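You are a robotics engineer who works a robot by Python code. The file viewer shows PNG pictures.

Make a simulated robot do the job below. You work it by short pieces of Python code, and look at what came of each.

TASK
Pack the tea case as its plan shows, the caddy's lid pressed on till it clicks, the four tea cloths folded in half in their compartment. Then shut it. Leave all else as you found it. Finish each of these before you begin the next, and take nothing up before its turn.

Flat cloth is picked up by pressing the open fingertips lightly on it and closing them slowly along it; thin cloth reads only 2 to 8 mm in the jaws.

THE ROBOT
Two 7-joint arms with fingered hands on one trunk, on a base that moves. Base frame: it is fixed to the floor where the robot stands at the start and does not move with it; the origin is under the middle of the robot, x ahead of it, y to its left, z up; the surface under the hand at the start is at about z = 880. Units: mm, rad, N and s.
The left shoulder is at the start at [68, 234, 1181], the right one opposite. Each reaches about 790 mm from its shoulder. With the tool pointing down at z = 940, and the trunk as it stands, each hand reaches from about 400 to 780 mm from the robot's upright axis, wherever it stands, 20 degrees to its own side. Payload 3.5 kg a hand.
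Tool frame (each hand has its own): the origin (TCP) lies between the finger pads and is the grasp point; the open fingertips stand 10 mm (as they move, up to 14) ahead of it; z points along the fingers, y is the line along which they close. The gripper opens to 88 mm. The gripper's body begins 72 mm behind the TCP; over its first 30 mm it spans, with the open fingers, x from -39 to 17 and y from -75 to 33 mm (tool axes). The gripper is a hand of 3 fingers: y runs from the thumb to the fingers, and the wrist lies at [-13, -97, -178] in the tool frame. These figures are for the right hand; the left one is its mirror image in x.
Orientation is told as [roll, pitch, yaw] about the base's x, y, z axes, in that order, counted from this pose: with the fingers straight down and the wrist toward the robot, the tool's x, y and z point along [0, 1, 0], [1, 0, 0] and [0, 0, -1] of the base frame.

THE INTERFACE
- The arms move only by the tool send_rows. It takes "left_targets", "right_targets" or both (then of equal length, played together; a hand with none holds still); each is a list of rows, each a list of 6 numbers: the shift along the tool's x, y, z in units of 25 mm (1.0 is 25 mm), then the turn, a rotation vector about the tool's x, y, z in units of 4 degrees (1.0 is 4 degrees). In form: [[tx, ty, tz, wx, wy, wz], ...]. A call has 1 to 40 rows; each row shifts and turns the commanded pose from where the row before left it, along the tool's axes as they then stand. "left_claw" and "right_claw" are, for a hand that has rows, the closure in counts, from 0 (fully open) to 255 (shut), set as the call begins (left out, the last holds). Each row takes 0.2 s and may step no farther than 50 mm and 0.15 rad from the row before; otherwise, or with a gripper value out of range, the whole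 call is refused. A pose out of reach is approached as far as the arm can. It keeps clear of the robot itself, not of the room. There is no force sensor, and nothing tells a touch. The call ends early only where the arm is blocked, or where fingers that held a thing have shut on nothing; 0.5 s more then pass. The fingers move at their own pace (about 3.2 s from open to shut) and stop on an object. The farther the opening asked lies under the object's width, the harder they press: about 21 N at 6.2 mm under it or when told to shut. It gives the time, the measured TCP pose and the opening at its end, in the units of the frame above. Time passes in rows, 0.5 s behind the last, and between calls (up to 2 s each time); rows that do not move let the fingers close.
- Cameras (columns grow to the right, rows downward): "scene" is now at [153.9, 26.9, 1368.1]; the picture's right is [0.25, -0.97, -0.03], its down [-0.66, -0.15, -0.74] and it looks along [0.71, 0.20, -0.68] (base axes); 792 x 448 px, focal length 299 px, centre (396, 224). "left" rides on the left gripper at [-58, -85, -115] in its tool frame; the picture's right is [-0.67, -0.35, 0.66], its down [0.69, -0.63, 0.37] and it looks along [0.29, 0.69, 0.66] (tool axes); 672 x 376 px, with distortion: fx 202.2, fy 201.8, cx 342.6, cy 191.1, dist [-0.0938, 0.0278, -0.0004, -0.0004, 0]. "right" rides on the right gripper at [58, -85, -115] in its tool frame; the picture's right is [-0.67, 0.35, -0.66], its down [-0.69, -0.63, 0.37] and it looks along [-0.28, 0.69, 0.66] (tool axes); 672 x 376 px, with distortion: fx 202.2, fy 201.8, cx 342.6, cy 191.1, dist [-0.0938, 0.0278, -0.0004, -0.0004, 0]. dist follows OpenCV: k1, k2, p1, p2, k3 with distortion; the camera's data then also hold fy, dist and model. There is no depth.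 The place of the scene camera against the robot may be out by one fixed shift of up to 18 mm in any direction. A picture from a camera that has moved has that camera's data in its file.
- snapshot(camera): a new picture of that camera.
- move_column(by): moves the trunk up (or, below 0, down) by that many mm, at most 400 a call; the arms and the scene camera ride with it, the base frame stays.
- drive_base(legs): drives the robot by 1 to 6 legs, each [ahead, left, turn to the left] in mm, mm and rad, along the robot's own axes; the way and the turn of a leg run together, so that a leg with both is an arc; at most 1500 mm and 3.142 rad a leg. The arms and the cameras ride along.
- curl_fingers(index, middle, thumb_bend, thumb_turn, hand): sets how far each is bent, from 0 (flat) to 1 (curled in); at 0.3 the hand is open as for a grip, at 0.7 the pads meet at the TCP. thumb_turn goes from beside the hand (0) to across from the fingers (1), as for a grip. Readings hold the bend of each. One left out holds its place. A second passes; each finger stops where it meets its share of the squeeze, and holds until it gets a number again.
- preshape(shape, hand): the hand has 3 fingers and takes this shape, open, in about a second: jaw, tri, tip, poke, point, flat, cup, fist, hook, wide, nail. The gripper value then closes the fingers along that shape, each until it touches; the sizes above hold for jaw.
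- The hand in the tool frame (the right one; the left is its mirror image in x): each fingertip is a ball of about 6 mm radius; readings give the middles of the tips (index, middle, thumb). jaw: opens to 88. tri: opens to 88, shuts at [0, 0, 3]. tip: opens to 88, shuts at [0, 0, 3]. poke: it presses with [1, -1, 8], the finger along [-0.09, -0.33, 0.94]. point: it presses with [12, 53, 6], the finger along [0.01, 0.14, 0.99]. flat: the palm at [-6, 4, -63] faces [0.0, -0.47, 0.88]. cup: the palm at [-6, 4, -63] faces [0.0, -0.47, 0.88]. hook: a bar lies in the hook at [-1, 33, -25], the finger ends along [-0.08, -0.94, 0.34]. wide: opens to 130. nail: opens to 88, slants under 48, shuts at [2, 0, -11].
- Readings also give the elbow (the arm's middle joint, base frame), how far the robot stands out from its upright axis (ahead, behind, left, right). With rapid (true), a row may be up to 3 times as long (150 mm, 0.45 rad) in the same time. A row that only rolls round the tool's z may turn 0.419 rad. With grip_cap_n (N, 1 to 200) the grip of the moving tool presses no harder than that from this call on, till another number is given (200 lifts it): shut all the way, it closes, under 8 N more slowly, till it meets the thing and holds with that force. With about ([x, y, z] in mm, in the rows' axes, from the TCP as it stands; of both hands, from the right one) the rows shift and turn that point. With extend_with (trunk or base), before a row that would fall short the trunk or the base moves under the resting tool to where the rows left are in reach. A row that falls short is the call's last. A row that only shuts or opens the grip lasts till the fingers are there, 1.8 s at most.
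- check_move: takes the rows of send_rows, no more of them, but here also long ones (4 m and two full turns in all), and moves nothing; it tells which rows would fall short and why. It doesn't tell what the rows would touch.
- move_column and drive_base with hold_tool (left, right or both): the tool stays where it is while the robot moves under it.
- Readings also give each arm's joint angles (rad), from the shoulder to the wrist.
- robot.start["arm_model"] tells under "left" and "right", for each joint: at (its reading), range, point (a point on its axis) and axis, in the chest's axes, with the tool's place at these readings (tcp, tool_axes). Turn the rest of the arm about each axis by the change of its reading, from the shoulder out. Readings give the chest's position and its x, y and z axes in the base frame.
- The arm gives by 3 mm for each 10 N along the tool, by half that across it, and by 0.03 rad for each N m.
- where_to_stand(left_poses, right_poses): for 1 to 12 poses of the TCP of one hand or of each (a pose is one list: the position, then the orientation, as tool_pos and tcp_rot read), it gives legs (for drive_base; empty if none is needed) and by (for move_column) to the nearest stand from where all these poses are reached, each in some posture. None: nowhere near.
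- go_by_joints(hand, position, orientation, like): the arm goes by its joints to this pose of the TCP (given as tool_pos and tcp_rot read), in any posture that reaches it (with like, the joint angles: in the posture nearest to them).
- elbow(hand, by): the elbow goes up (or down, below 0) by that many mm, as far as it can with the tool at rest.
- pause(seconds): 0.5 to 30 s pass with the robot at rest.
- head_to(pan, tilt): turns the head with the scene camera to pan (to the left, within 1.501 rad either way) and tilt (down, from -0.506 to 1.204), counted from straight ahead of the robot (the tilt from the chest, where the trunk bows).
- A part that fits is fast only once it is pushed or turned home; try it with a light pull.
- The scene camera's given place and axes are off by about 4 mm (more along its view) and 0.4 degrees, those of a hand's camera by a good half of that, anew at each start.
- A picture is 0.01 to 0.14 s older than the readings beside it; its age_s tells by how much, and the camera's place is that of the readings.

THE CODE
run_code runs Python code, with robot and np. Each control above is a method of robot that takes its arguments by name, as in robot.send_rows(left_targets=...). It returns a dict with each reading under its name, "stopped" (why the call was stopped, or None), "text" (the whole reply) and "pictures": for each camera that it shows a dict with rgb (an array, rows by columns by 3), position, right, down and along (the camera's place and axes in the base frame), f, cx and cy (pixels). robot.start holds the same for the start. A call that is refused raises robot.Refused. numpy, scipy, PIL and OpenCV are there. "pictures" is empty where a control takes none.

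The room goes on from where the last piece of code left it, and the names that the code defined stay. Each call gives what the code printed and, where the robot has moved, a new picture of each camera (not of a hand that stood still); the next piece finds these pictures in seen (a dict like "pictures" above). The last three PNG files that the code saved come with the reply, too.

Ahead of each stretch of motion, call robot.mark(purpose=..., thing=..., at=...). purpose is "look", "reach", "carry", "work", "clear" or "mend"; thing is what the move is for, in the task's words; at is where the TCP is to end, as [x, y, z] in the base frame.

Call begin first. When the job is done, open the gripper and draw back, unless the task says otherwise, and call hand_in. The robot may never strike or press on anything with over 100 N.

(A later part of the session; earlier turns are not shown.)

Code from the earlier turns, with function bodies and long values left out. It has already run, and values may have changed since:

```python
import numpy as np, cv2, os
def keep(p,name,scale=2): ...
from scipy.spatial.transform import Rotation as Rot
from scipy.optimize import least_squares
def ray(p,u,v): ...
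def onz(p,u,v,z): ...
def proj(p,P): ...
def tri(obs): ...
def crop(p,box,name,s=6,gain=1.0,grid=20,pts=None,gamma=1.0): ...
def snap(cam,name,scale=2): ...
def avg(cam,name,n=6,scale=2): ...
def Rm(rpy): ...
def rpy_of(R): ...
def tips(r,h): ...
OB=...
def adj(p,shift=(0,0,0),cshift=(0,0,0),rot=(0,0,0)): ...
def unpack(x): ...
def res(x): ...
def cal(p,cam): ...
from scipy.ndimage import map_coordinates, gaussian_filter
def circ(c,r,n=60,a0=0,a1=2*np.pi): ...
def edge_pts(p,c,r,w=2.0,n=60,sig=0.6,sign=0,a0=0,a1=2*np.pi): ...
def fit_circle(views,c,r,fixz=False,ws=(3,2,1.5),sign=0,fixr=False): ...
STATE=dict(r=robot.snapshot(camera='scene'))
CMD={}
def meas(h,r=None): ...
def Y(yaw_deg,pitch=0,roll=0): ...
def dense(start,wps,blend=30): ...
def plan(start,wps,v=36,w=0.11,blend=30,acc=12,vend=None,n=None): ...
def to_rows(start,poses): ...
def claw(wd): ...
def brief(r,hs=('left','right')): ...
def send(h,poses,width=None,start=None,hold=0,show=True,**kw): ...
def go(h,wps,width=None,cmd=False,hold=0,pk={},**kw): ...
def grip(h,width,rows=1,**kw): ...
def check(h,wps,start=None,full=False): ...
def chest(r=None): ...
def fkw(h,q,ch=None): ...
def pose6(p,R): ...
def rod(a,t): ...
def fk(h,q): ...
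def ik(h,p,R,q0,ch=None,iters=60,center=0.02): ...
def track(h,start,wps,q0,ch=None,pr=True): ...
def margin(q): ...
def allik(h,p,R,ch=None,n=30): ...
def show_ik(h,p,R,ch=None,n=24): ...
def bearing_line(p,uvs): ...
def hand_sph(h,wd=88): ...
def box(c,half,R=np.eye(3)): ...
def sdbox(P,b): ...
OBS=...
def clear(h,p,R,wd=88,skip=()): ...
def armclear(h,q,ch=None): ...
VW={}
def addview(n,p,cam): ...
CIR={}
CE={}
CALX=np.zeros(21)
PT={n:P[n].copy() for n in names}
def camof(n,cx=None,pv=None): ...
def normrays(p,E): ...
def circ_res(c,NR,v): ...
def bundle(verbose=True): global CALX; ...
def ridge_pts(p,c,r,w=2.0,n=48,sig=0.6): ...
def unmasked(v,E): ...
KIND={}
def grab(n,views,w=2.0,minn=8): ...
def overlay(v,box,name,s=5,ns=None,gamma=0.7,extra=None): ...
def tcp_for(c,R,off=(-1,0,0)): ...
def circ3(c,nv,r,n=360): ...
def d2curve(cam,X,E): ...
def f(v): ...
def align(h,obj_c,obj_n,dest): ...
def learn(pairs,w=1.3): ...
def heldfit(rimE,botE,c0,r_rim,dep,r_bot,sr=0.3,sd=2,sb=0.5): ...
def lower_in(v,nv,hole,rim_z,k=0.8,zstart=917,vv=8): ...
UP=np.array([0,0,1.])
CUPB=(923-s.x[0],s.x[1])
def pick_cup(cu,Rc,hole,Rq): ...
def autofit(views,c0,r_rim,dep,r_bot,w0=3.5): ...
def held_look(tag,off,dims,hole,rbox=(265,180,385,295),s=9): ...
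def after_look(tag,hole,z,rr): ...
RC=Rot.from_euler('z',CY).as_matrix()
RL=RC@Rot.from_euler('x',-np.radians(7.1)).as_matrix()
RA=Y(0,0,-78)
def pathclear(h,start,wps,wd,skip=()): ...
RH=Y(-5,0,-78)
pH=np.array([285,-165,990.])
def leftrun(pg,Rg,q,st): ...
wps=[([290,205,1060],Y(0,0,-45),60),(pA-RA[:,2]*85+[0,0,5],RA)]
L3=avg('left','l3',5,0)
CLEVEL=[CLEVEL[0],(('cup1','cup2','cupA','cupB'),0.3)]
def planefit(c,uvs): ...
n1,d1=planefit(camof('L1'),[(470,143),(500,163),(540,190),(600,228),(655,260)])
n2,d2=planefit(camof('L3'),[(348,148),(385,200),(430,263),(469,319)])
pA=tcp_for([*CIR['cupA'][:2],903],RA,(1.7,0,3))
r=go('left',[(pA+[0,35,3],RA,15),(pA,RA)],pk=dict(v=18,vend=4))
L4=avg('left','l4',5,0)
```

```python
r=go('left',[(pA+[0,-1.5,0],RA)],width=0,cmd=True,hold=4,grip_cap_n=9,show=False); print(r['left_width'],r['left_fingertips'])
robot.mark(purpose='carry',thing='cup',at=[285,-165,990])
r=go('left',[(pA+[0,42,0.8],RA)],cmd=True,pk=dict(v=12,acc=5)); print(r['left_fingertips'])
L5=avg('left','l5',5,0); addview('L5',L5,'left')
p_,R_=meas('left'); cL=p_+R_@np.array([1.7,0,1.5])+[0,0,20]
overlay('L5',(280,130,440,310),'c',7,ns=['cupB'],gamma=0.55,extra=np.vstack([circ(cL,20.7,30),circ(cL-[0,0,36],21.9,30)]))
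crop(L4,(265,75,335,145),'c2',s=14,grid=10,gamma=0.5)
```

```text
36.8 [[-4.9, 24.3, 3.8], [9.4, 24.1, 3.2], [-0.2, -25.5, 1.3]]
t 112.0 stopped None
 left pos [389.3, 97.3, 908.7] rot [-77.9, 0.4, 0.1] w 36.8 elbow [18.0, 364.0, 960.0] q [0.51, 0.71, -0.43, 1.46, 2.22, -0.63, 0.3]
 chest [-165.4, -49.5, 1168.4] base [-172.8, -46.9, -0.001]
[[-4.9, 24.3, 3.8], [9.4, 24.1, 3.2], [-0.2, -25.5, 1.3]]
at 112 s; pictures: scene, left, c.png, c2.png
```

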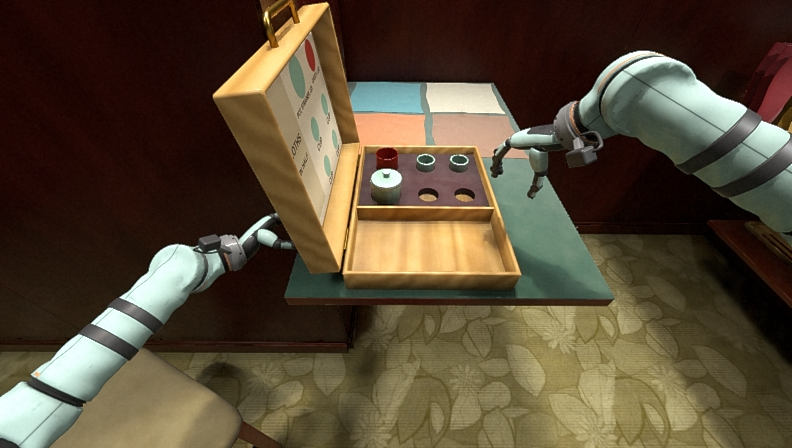

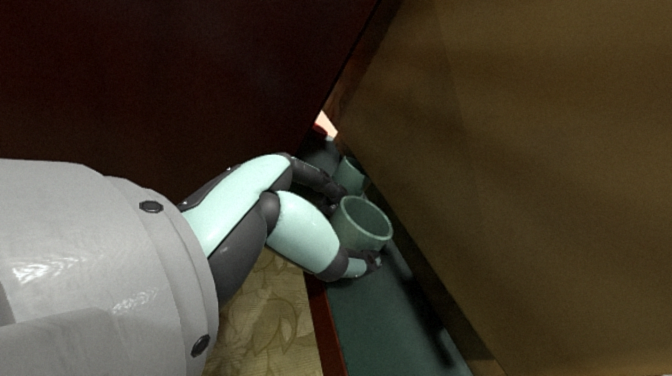

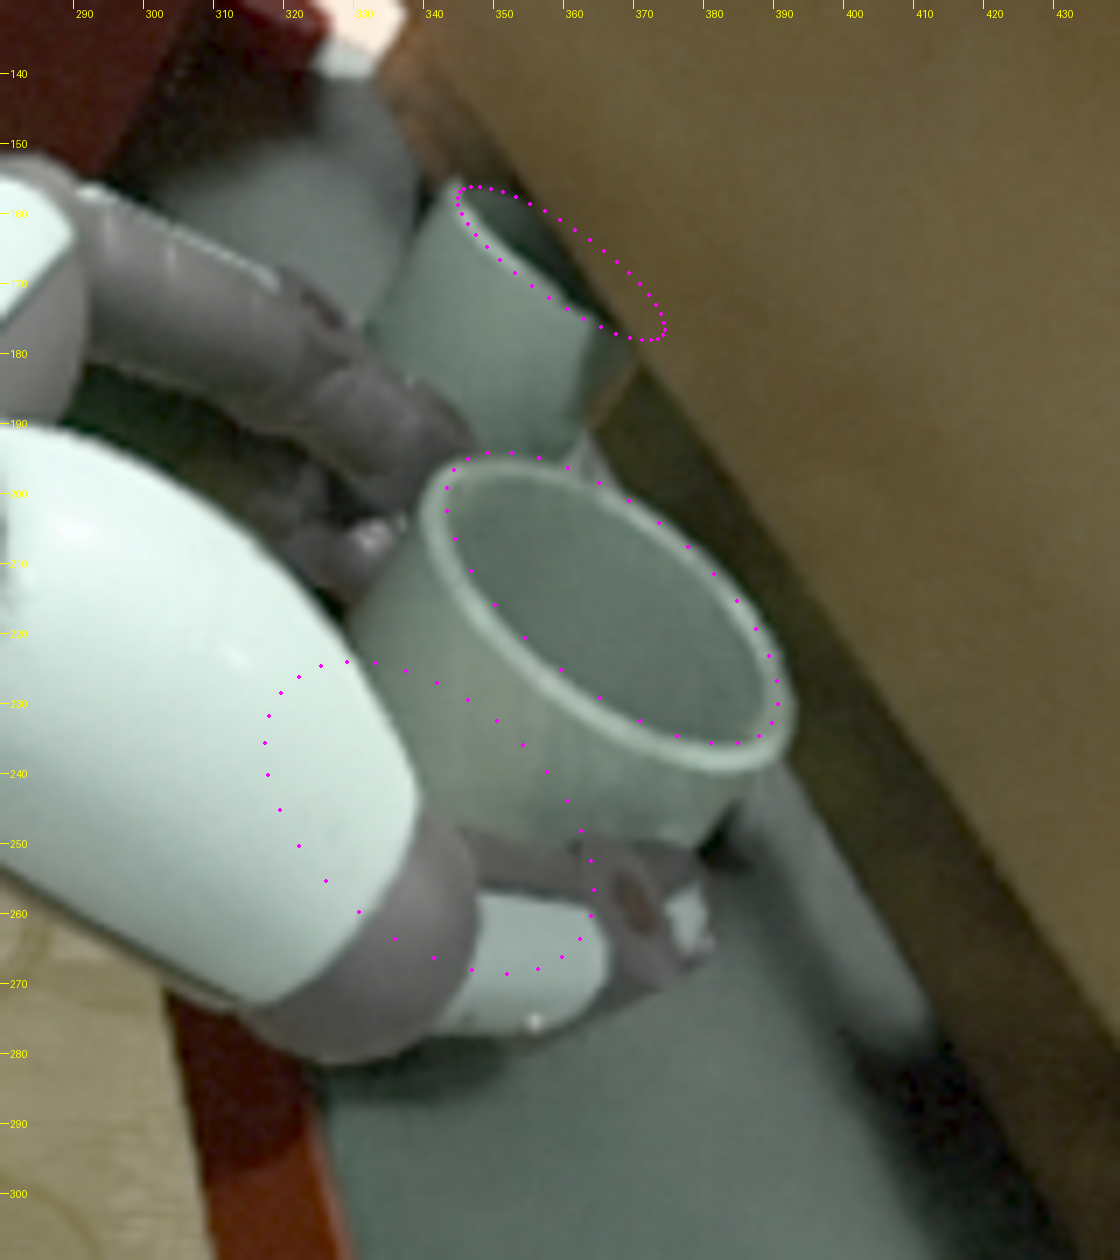

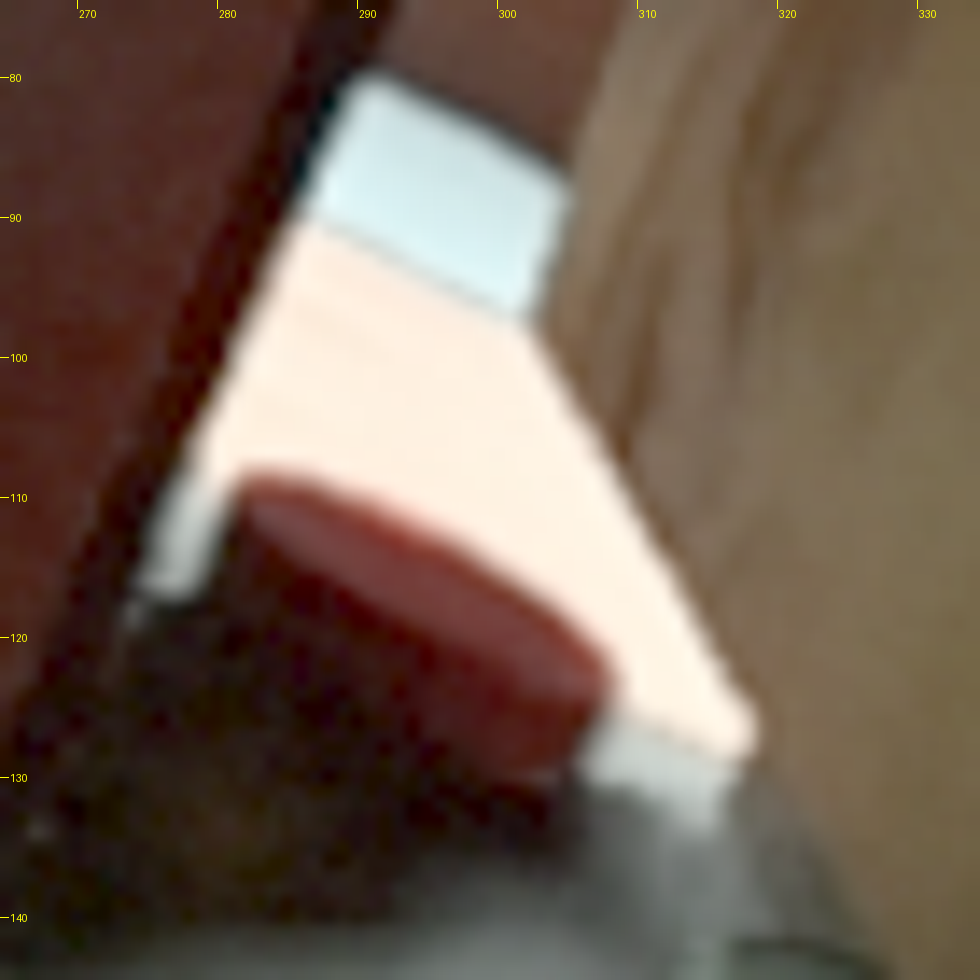

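```python
def go2(wl,wr,widthl=None,widthr=None,pk={},cmd=False,hold=0,show=True,**kw):
    sl=CMD['left'] if cmd else meas('left'); sr=CMD['right'] if cmd else meas('right')
    n=max(len(plan(sl,wl,**pk)),len(plan(sr,wr,**pk))); Pl=plan(sl,wl,n=n,**pk); Pr=plan(sr,wr,n=n,**pk)
    return send2(Pl,Pr,sl,sr,widthl,widthr,hold,show,**kw)
def send2(Pl,Pr,sl,sr,widthl=None,widthr=None,hold=0,show=True,**kw):
    rl=to_rows(sl,Pl)+[[0.]*6]*hold; rr=to_rows(sr,Pr)+[[0.]*6]*hold
    for i in range(0,len(rl),40):
        a=dict(left_targets=rl[i:i+40],right_targets=rr[i:i+40])
        if widthl is not None: a['left_claw']=claw(widthl)
        if widthr is not None: a['right_claw']=claw(widthr)
        r=robot.send_rows(**a,**kw); STATE['r']=r
        if r['stopped']: print(r['text'].split('\n')[0]); break
    CMD['left']=Pl[-1]; CMD['right']=Pr[-1]
    if show: brief(r)
    return r
def handgap(pl,Rl,wl,pr,Rr,wr):
    A=hand_sph('left',wl);B=hand_sph('right',wr); a=pl+A[:,:3]@Rl.T; b=pr+B[:,:3]@Rr.T
    return float((np.linalg.norm(a[:,None]-b[None],axis=2)-A[:,3,None]-B[None,:,3]).min())
for yw in(75,80,85,90,95):
    print(yw,[round(handgap(pH,RH,wl,pH+[0,0,9],Y(yw),wr),1) for wl,wr in((37,56),(37,36),(56,36))])
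wl=[([385,118,925],RA,15),([205,125,960],Y(-10,0,-78),40),([203,-60,990],Y(-12,0,-78),40),(pH,RH)]
wr=[([300,-200,1070],Y(75),30),(pH+[0,-3,68],Y(85))]
check('left',wl); check('right',wr); print(pathclear('left',meas('left'),wl,37))
r=go2(wl,wr,widthr=56,pk=dict(v=32,acc=8))
H25=avg('scene','h25',4,0); addview('H25',H25,'scene'); L6=avg('left','l6',4,0); addview('L6',L6,'left'); R25=avg('right','r25',4,0); addview('R25',R25,'right')
```

```text
75 [-0.9, 3.2, 6.3]
80 [1.9, 5.1, 7.8]
85 [4.0, 4.5, 9.7]
90 [0.9, 2.3, 7.8]
95 [-2.1, 0.2, 5.9]
every row is in reach
left fingertips at the last pose, as now bent (base frame): [[307.0, -172.0, 994.0], [307.0, -168.0, 980.0], [257.0, -164.0, 989.0]]
every row is in reach
right fingertips at the last pose, as now bent (base frame): [[281.0, -134.0, 1054.0], [297.0, -135.0, 1054.0], [280.0, -205.0, 1055.0]]
{'table': 18.3, 'lid': 24.2, 'handle': 254.9, 'case': 37.4, 'wall': 91.8, 'back': 792.6}
t 116.5 stopped None
 left pos [283.7, -165.5, 989.2] rot [-78.1, -0.1, -5.4] w 36.7 elbow [39.0, 234.0, 912.0] q [0.59, 0.26, -0.65, 1.89, 0.78, -0.72, 1.58]
 right pos [284.4, -168.5, 1058.2] rot [-0.1, 0.1, 85.0] w 57.7 elbow [122.0, -476.0, 1131.0] q [1.18, 0.98, -0.65, 1.85, 2.26, -1.66, 0.06]
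 chest [-165.4, -50.2, 1168.4] base [-172.8, -46.9, -0.001]
at 117 s; pictures: scene, right, left
```

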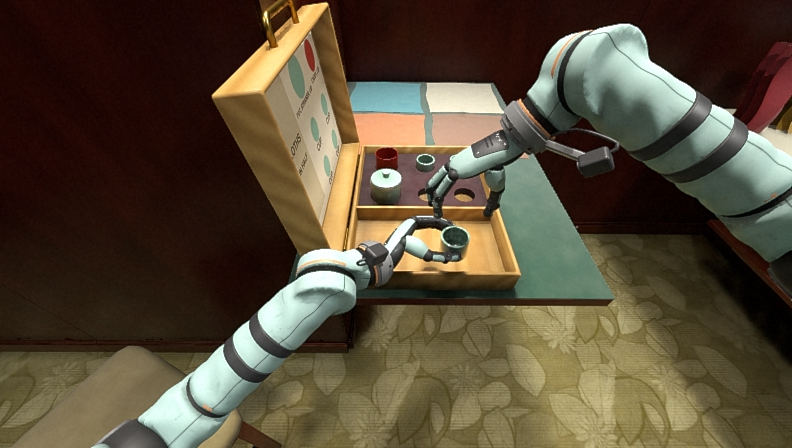

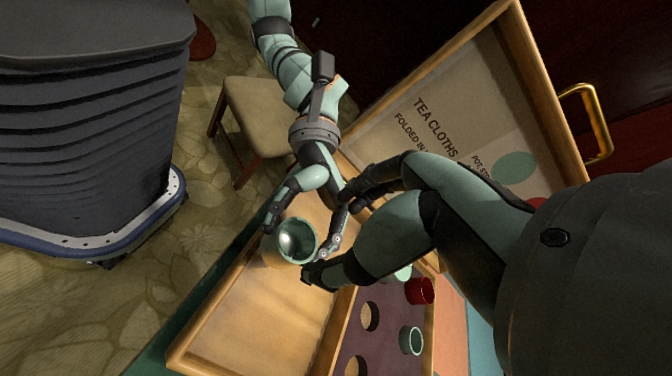

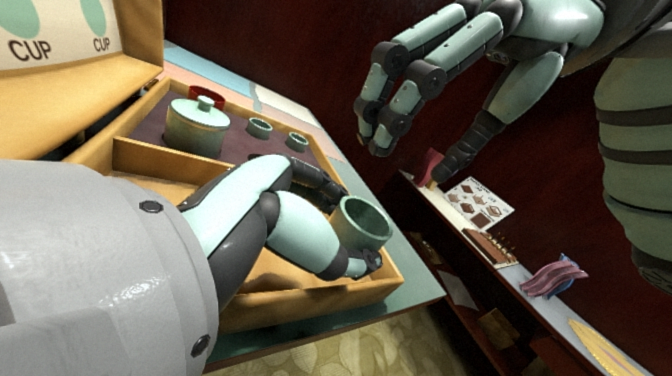

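```python
def rimfit(views,c0,r_rim=20.7,w0=4):
    v=np.r_[c0,0,0]
    for w in(w0,2,1.3):
        nv=np.array([v[3],v[4],1.]); EE={}
        for k in views:
            c=camof(k); gray=gaussian_filter(c['rgb'].astype(float).mean(2),0.6)
            q=proj(c,circ3(v[:3],nv,r_rim,48)); tg=np.roll(q,-1,0)-np.roll(q,1,0); nr=np.c_[tg[:,1],-tg[:,0]]; nr/=np.linalg.norm(nr,axis=1)[:,None]; E=[]
            for a,b in zip(q,nr):
                ss=np.arange(-w-2,w+2.01,0.1); pts=a+ss[:,None]*b
                g=map_coordinates(gray,[pts[:,1],pts[:,0]],order=3,prefilter=False); m=g[20:-20]-np.maximum(g[:-40],g[40:]); i=np.argmax(m)
                if 0<i<len(m)-1 and m[i]>8: E.append(pts[i+20])
            if len(E)>3: EE[k]=np.array(E)
        s=least_squares(lambda u:np.concatenate([d2curve(camof(k),circ3(u[:3],np.array([u[3],u[4],1.]),r_rim),E) for k,E in EE.items()])/0.4,v,x_scale=[1,1,1,.02,.02],loss='cauchy'); v=s.x
    nv=np.array([v[3],v[4],1.]); nv/=np.linalg.norm(nv)
    print('rim',v[:3].round(1),'tilt',np.degrees(v[3:5]).round(1),{k:(len(E),np.median(np.abs(d2curve(camof(k),circ3(v[:3],nv,r_rim),E))).round(2)) for k,E in EE.items()})
    return v[:3],nv
p_,R_=meas('left'); cL=p_+R_@np.array([1.7,0,1.5])+[0,0,19]
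cr,nv=rimfit(['H25','L6','R25'],cL)
ex=np.vstack([circ3(cr,nv,20.7,30),circ3(cr-36*nv,nv,21.9,30)])
overlay('R25',(240,150,400,310),'c',7,ns=['h_c3'],extra=ex); overlay('H25',(390,160,520,280),'c2',8,ns=['h_c3'],extra=ex)
```

```text
rim [ 283.9 -165.2 1006.4] tilt [1.2 4.1] {'H25': (38, np.float64(0.12)), 'L6': (32, np.float64(0.42)), 'R25': (19, np.float64(0.45))}
at 117 s; pictures: c.png, c2.png
```

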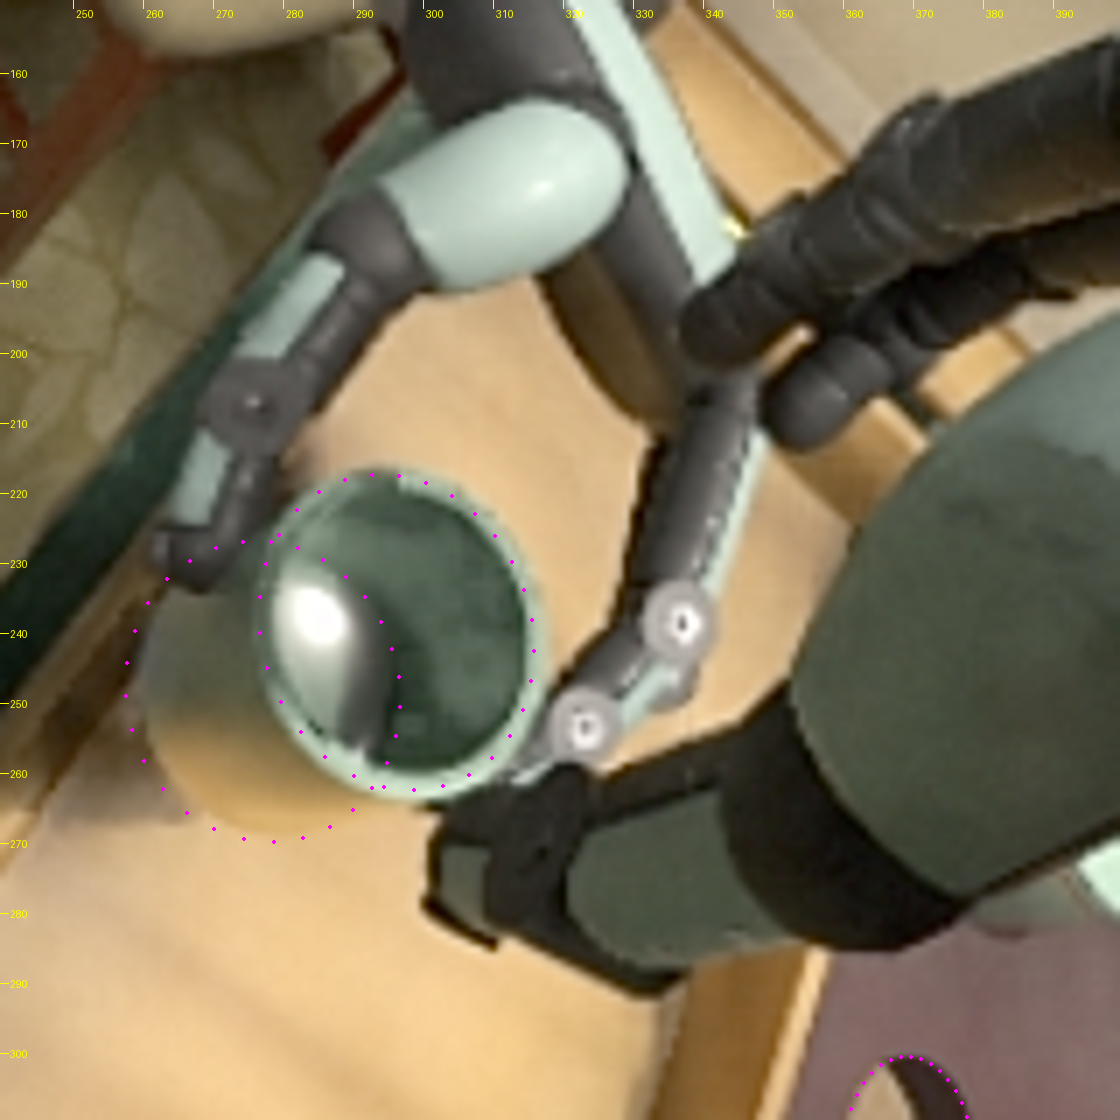

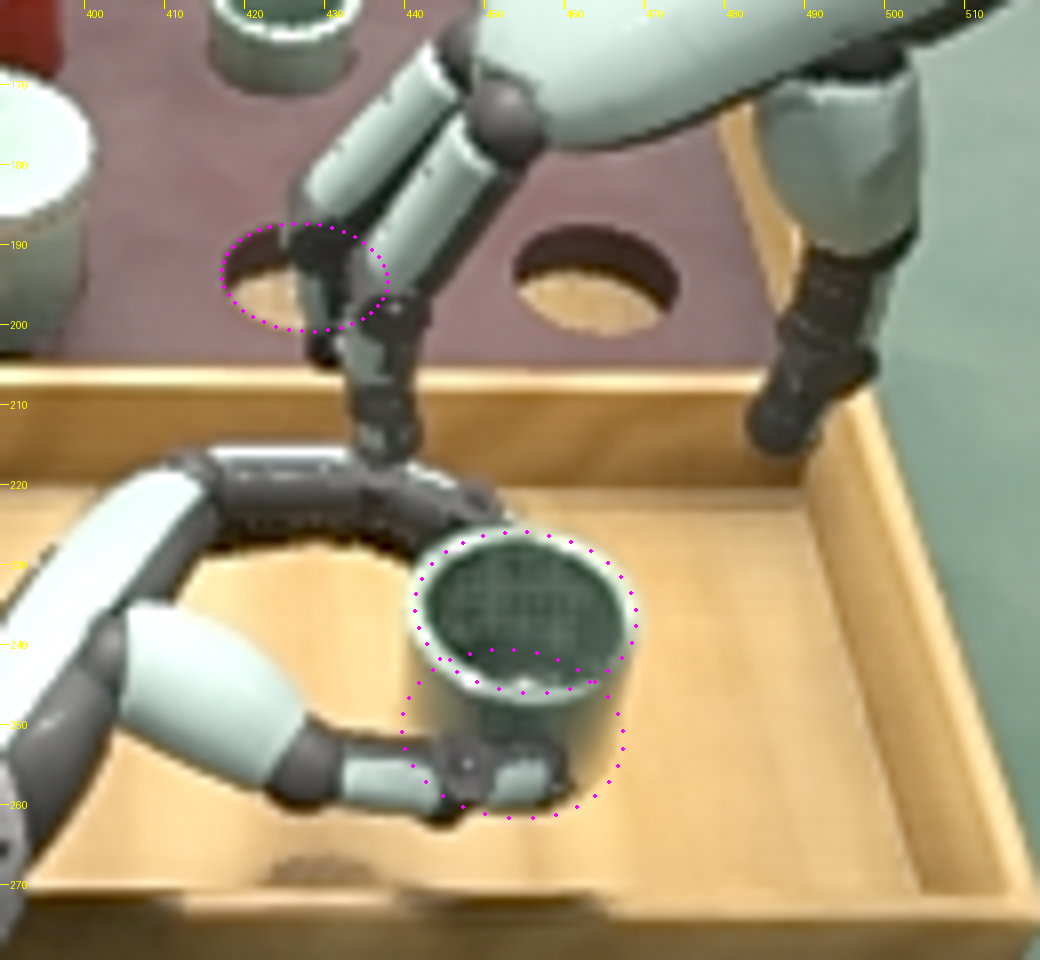

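```python
def take_over(cr,tilt=(0,1.5)):
    nv=np.array([np.radians(tilt[0]),np.radians(tilt[1]),1]); nv/=np.linalg.norm(nv)
    Q=Rot.from_rotvec(np.cross(UP,nv)).as_matrix(); Rr=Q@Y(85); pg=tcp_for(cr,Rr,(-1.7,-1,-8.3))
    print('gap',handgap(*meas('left'),37,pg,Rr,54))
    robot.mark(purpose='reach',thing='cup (hand-over)',at=[float(a) for a in pg])
    r=go('right',[(pg+nv*25,Rr,10),(pg,Rr)],width=54,pk=dict(v=18,vend=4)); print(pg)
    r=grip('right',0,grip_cap_n=9); print(r['left_tool_pos'],r['left_width'])
take_over(cr)
H26=avg('scene','h26',2,0); crop(H26,(390,160,560,280),'c',s=7); 
```

```text
gap 2.3687491102422324
t 118.1 stopped None
 right pos [282.5, -163.9, 997.7] rot [0.2, 1.3, 85.0] w 55.6 elbow [115.0, -473.0, 1096.0] q [1.07, 0.93, -0.68, 1.87, 2.11, -1.59, 0.01]
 chest [-165.5, -50.2, 1168.4] base [-172.8, -46.9, -0.001]
[ 282.343 -164.317  998.106]
grip 36.3 None [[4.7, 21.9, 2.6], [-9.9, 21.9, 3.8], [0.2, -26.3, 1.3]] [282.5, -163.9, 997.8]
[283.6, -165.6, 989.3] 37.2
at 120 s; pictures: scene, right, c.png
```

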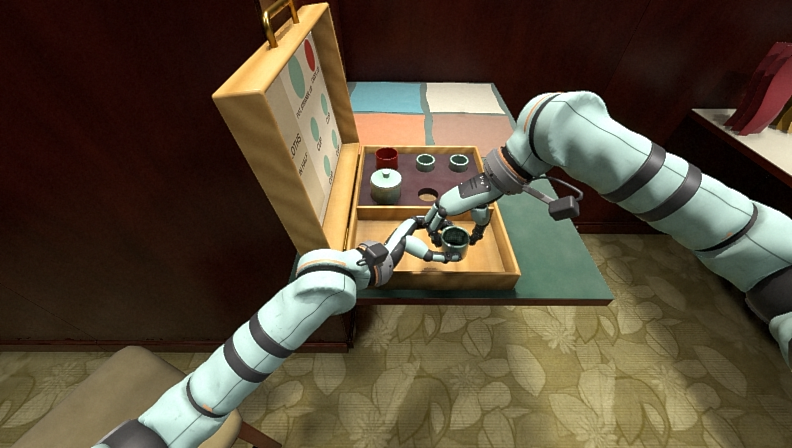

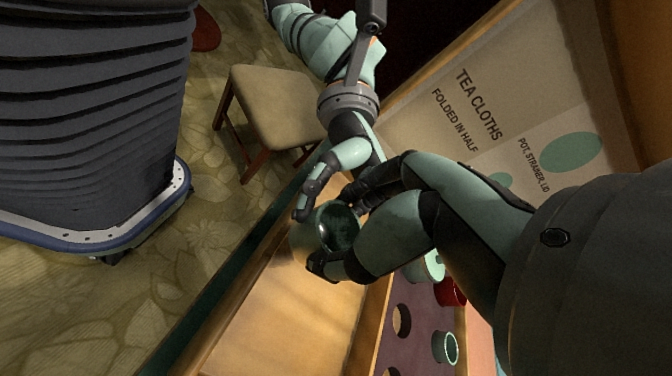

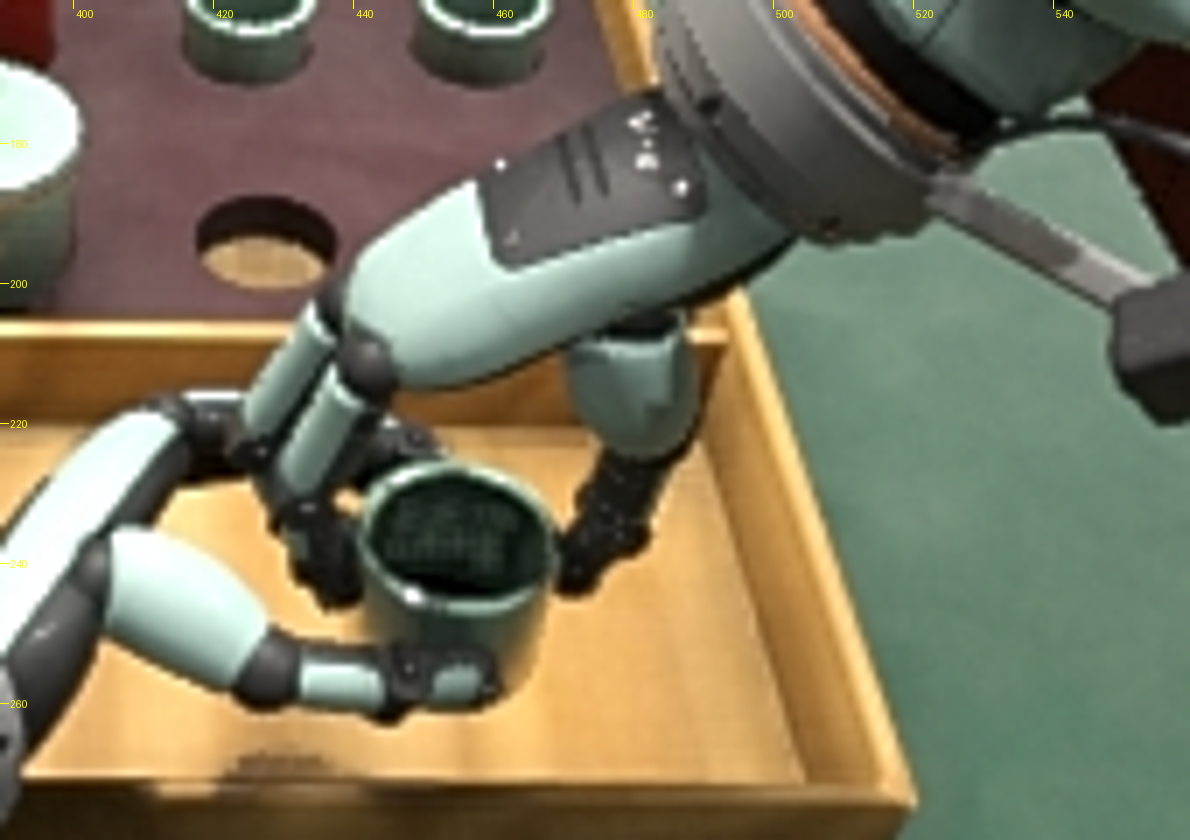

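```python
robot.mark(purpose='clear',thing='cup (hand-over)',at=[288,-110,998])
r=grip('left',60)
r=go('left',[(pH+[5,50,3],RH)],pk=dict(v=20,vend=20),show=False)
RB=Y(20,0,-78); pB=tcp_for([*CIR['cupB'][:2],903],RB,(1.7,0,1.5))
h=CIR['h_c3']; Rq=Y(35); pt=tcp_for([h[0],h[1],955],Rq,(-2,-1.5,0))
wl=[([205,-55,995],Y(-10,0,-78),35),([203,125,965],Y(-8,0,-78),45),([360,160,935],Y(10,0,-78),30),(pB-RB[:,2]*85+[0,0,4],RB)]
wr=[([330,-170,1005],Y(78),20),(pt+[-10,0,42],Rq,20),(pt,Rq)]
check('left',wl); check('right',wr); print(pathclear('left',meas('left'),wl,60))
robot.mark(purpose='carry',thing='cup',at=[497,-157,922])
r=go2(wl,wr,widthl=58,pk=dict(v=34,acc=9))
L7=avg('left','l7',5,0); addview('L7',L7,'left')
overlay('L7',(300,110,460,290),'c3',7,ns=['cupB'],gamma=0.55,extra=np.vstack([circ([*CIR['cupB'][:2],887],21.9,30),[[520,110,z] for z in range(880,1300,20)]]))
v,nv=held_look('27',(-2,-1.5,-8),(20.7,*CUPB),'h_c3')
```

```text
grip 57.8 None [[-5.4, 35.5, 2.8], [8.7, 35.6, 4.3], [0.3, -37.4, 2.3]] [283.6, -165.3, 989.3]
every row is in reach
left fingertips at the last pose, as now bent (base frame): [[489.0, 137.0, 931.0], [489.0, 139.0, 917.0], [420.0, 114.0, 926.0]]
every row is in reach
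right fingertips at the last pose, as now bent (base frame): [[513.0, -139.0, 953.0], [520.0, -151.0, 952.0], [475.0, -172.0, 954.0]]
{'table': 40.3, 'lid': -1.1, 'handle': 233.1, 'case': 40.9, 'wall': 24.5, 'back': 725.2}
t 126.9 stopped None
 left pos [454.2, 128.6, 926.2] rot [-78.0, 0.1, 19.9] w 56.6 elbow [50.0, 390.0, 1015.0] q [0.7, 0.9, -0.78, 1.48, 1.95, -0.0, 0.55]
 right pos [497.1, -156.2, 955.6] rot [-0.3, 0.1, 35.2] w 34.6 elbow [173.0, -365.0, 1102.0] q [1.29, 0.58, -0.79, 1.07, 1.49, -1.28, 0.36]
 chest [-164.8, -48.7, 1168.9] base [-172.8, -46.9, -0.001]
[ 496.36 -157.37  963.03   -0.      0.02   20.7    36.72   21.62] rms 0.99 tilt [-0.1  0.9] bottom [ 496.4 -158.   926.3] tool [-0.6 -1.3 -7.4]
hole [ 497.4 -158.4  907.8   23.3] {'R27': 22, 'H27': 36} {'R27': 13, 'H27': 16}
at 127 s; pictures: scene, right, left, c3.png, c.png, c2.png
```

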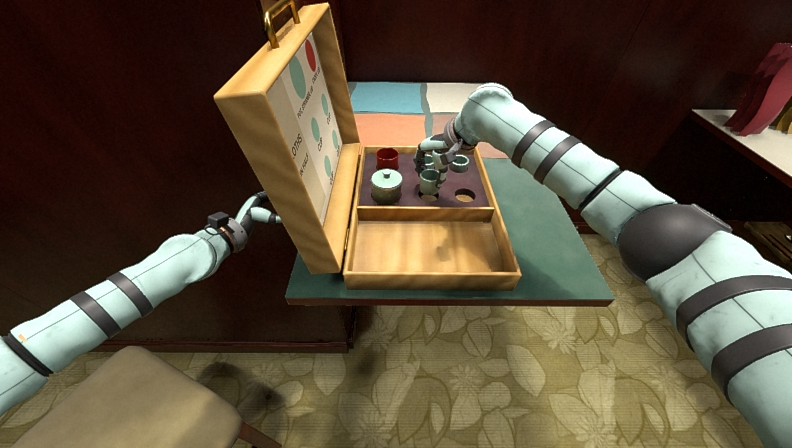

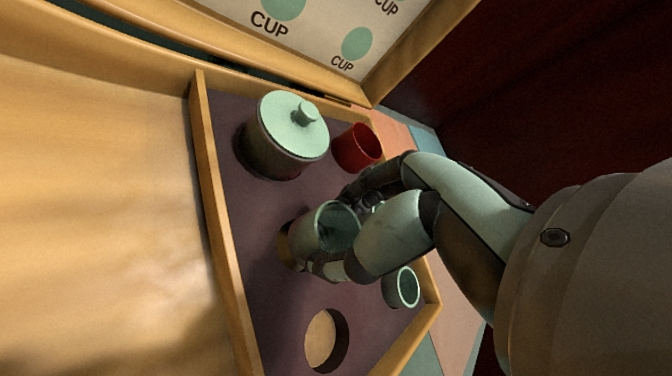

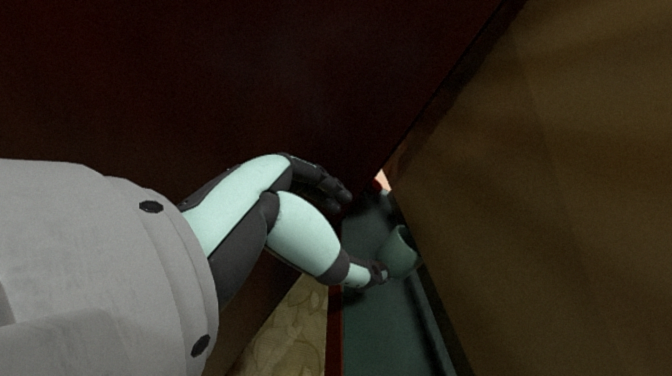

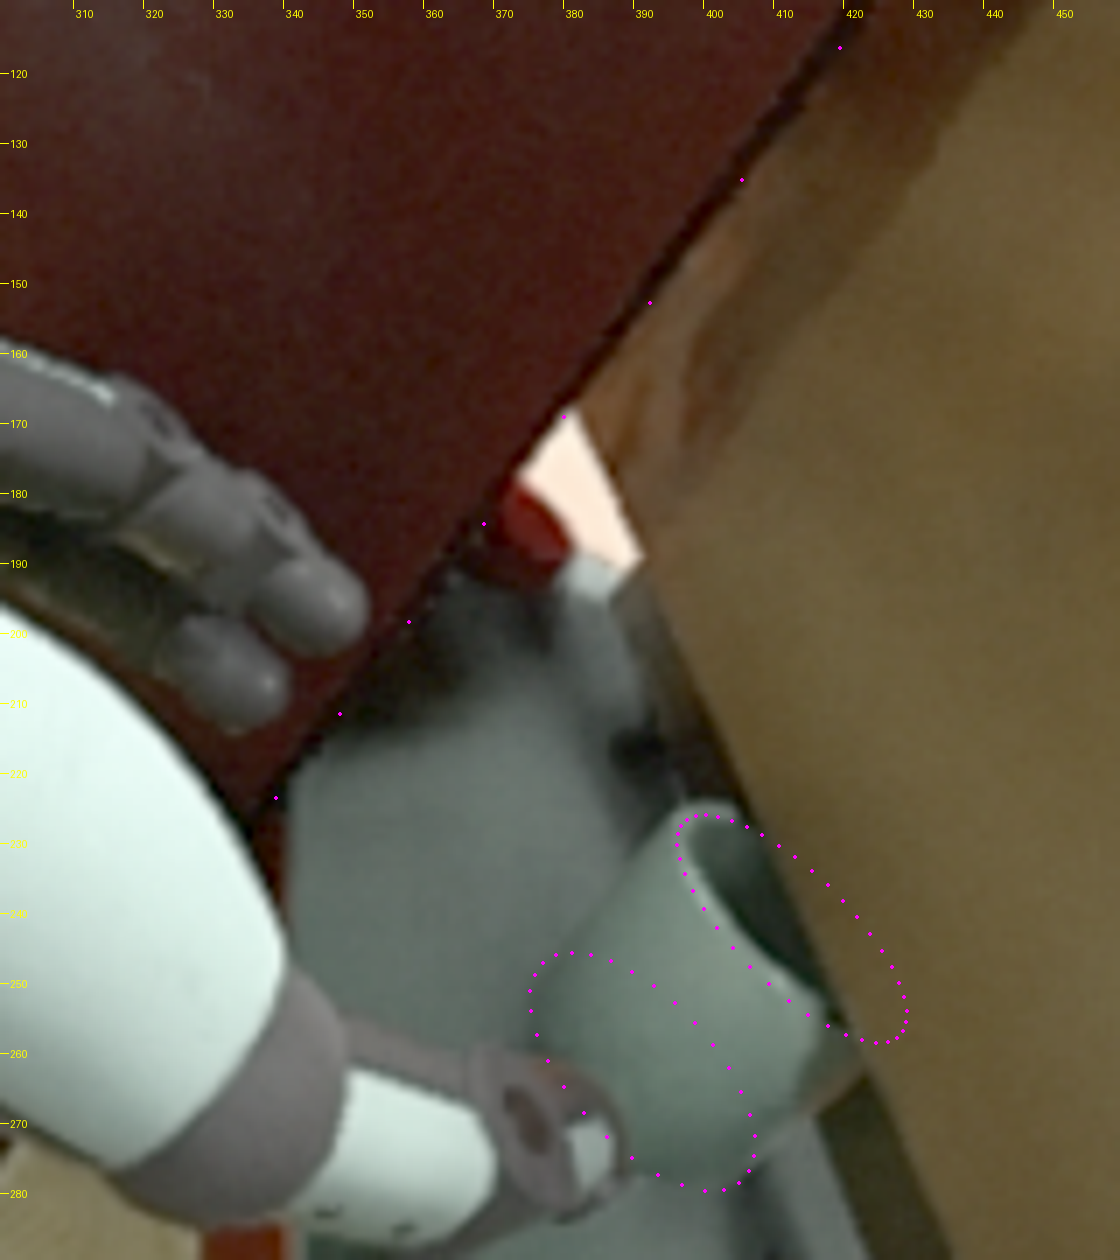

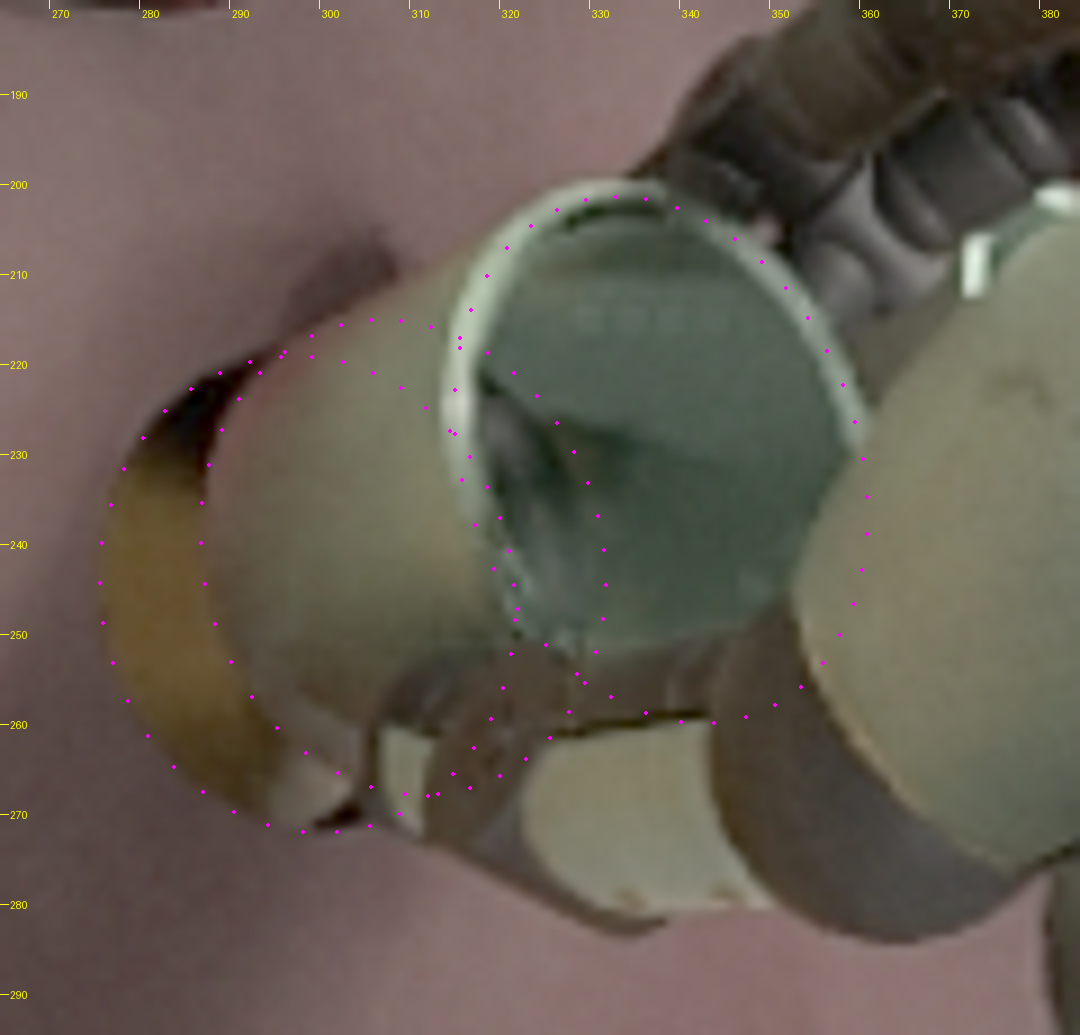

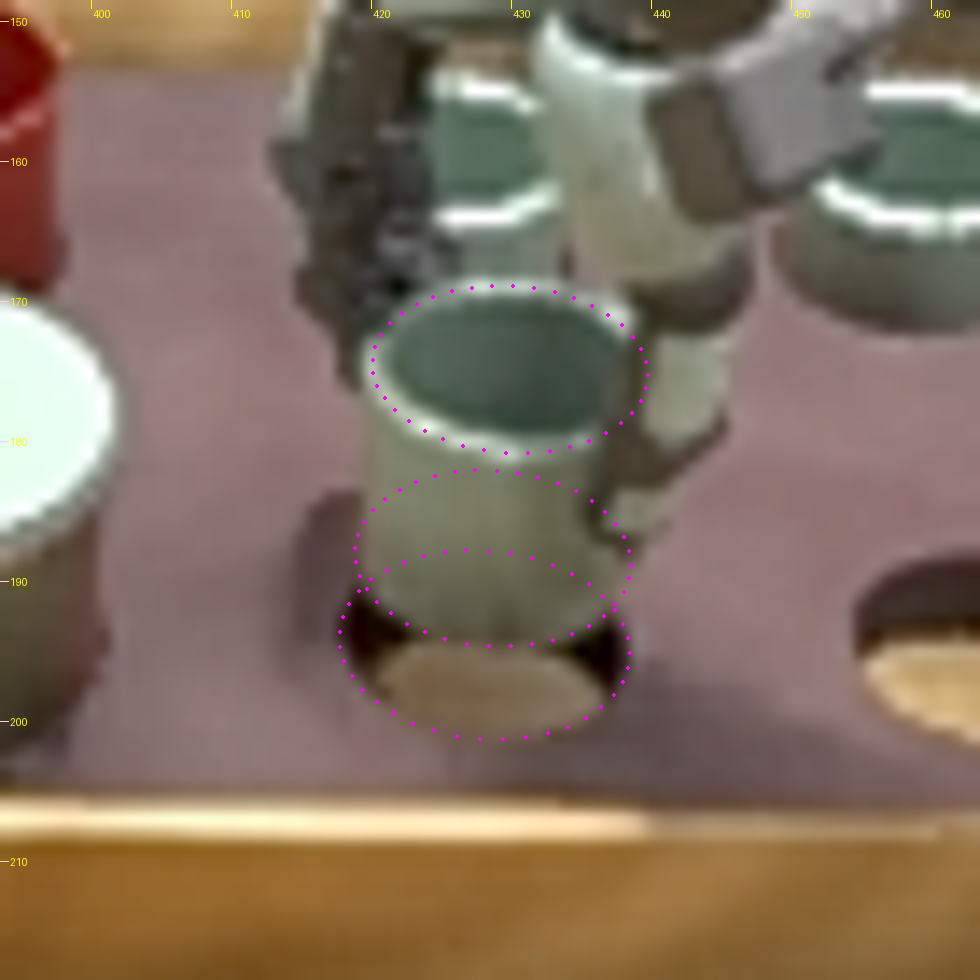

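```python
ex=np.array([PT[n] for n in('tnl','lbb','lbf','nl','nr','ltb','h0','h1','tnr','fr','fl')])
overlay('H27',(200,70,540,310),'c2',4,ns=['h_c4'],extra=ex)
pe,Ra=lower_in(v,nv,CIR['h_c3'],930.3)
after_look('28','h_c3',930.3,20.7)
```

```text
t 128.4 stopped None
 right pos [498.0, -156.8, 922.7] rot [0.4, -0.3, 35.2] w 34.6 elbow [169.0, -361.0, 1085.0] q [1.24, 0.55, -0.79, 1.03, 1.46, -1.2, 0.3]
 chest [-164.8, -48.7, 1168.9] base [-172.8, -46.9, -0.001]
target [ 498.1 -157.   922.9] [[5.3, 22.5, 2.4], [-9.0, 20.6, 4.9], [-0.3, -27.6, 3.7]]
at 128 s; pictures: scene, right, c2.png, c.png
```

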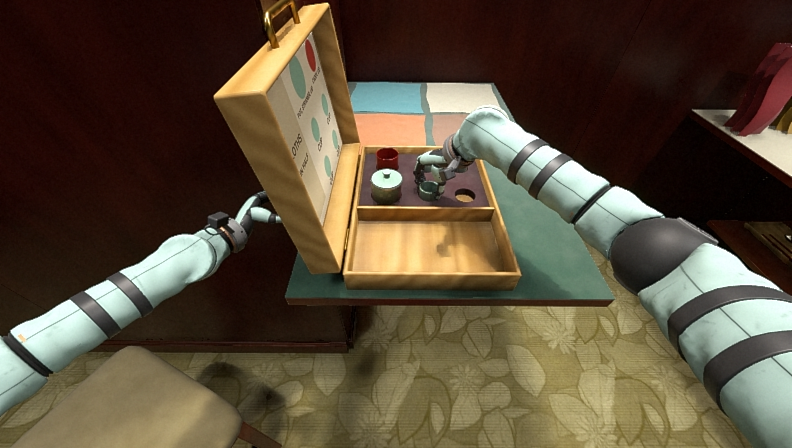

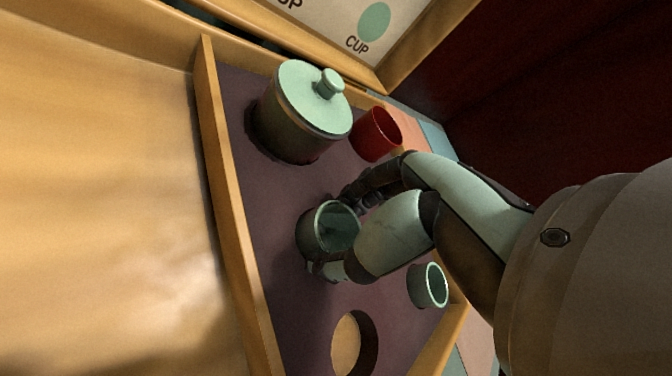

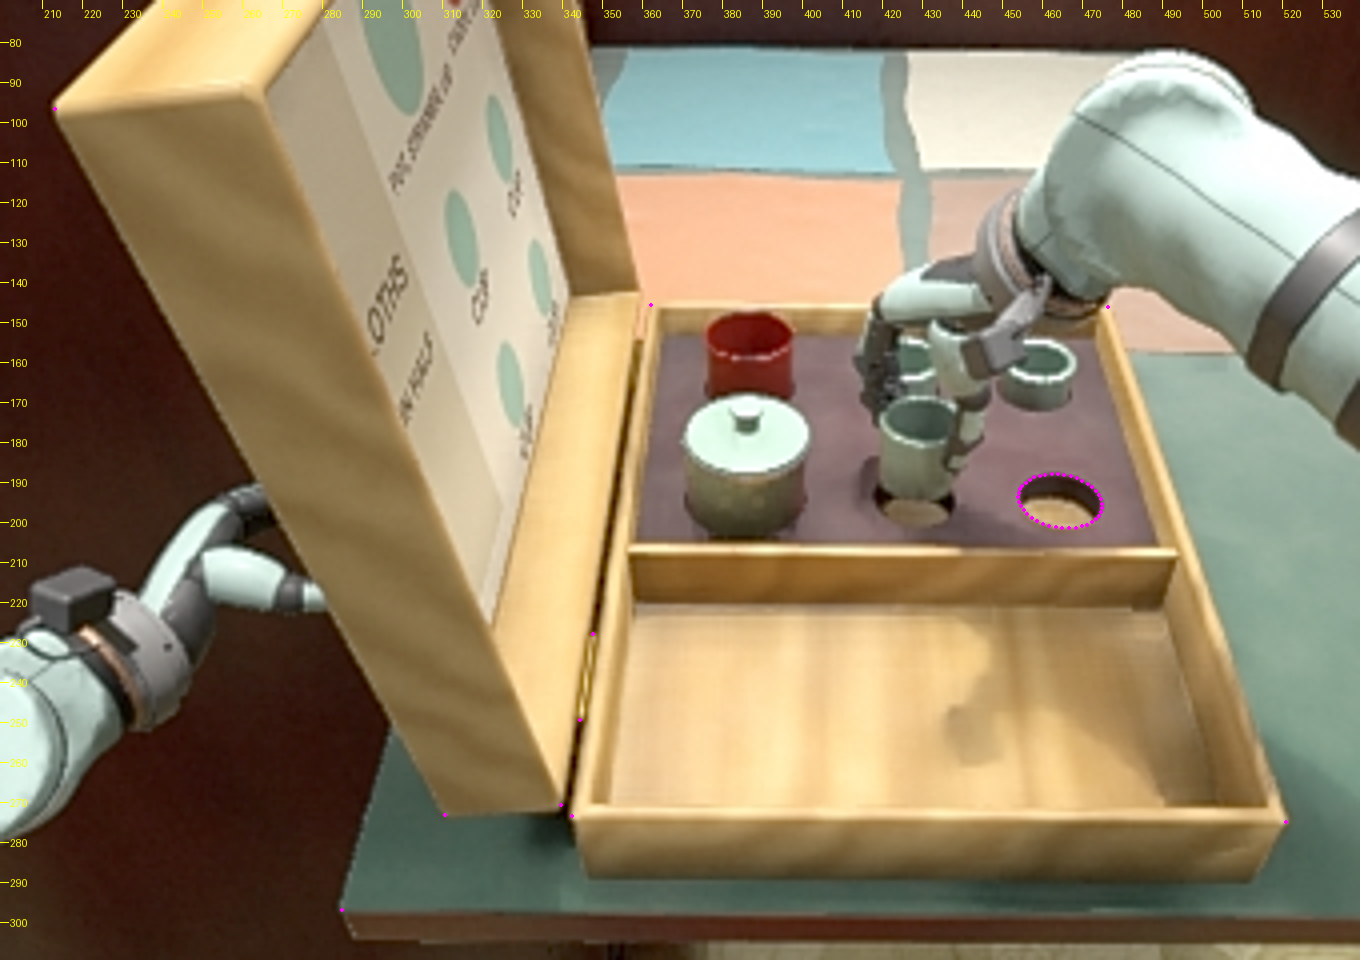

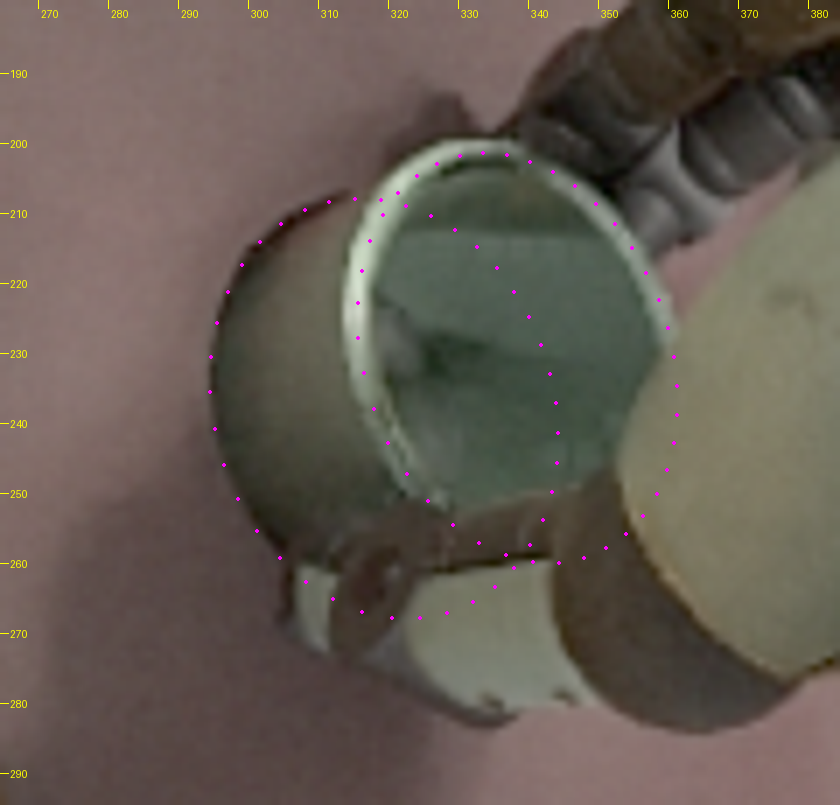

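```python
robot.mark(purpose='clear',thing='cup',at=[450,-170,1010])
r=grip('right',56)
CE[('L7','cupB')]=np.array([(401,224.8),(397.2,227),(397,232),(400.5,239),(406,246),(412,251.7),(416,254.5)])
CE[('L4','cupB')]=np.array([(315.5,144),(318,149.5),(323,154.5),(329,158.7),(334,161.3)])
CE[('L5','cupB')]=np.array([(344.7,157.5),(347,162.5),(351,166.7),(357,171.5),(362,174.5)])
CE.pop(('L1','cupB')); 
bundle(False); print(CIR['cupB'],CALX[15:])
pB=tcp_for([*CIR['cupB'][:2],902.5],RB,(1.7,0,1.5))
wl=[(pB-RB[:,2]*35*np.array([1,1,0.4]),RB,15),(pB,RB)]
pc=pathclear('left',meas('left'),wl,58); print(pB,pc); assert min(pc.values())>4
wr=[([pe[0],pe[1],990],Ra,25),([440,-175,1030],Y(45))]
robot.mark(purpose='reach',thing='cup behind the lid',at=[float(a) for a in pB])
r=go2(wl,wr,pk=dict(v=20,vend=4))
L8=avg('left','l8',5,0); addview('L8',L8,'left'); print(r['left_fingertips'])
overlay('L8',(280,110,440,300),'c',7,ns=['cupB'],gamma=0.5,extra=np.vstack([circ([*CIR['cupB'][:2],887],21.9,30),[[520,110,z] for z in range(880,1300,20)]]))
```

```text
grip 56.8 None [[5.4, 33.0, 4.3], [-8.4, 32.8, 3.4], [0.0, -35.1, 3.0]] [498.0, -157.0, 922.9]
[481.657  49.85  922.902  21.772] [-1.307 -1.167 -1.282  0.001 -0.002 -0.001]
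[481.276  50.896 904.475] {'table': 9.2, 'lid': 5.7, 'handle': 223.8, 'case': 24.8, 'wall': 9.5, 'back': 694.7}
t 132.6 stopped None
 left pos [481.3, 50.6, 905.1] rot [-78.0, 0.1, 19.9] w 56.7 elbow [101.0, 339.0, 1019.0] q [0.9, 0.74, -1.03, 1.31, 2.0, 0.18, 0.48]
 right pos [439.6, -175.7, 1030.2] rot [0.0, -0.3, 44.7] w 57.1 elbow [157.0, -420.0, 1124.0] q [1.27, 0.78, -0.72, 1.4, 1.73, -1.49, 0.4]
 chest [-165.0, -49.2, 1168.9] base [-172.8, -46.9, -0.001]
[[-4.9, 34.4, 3.4], [8.8, 35.1, 2.3], [0.1, -35.8, 3.0]]
at 133 s; pictures: scene, right, left, c.png
```

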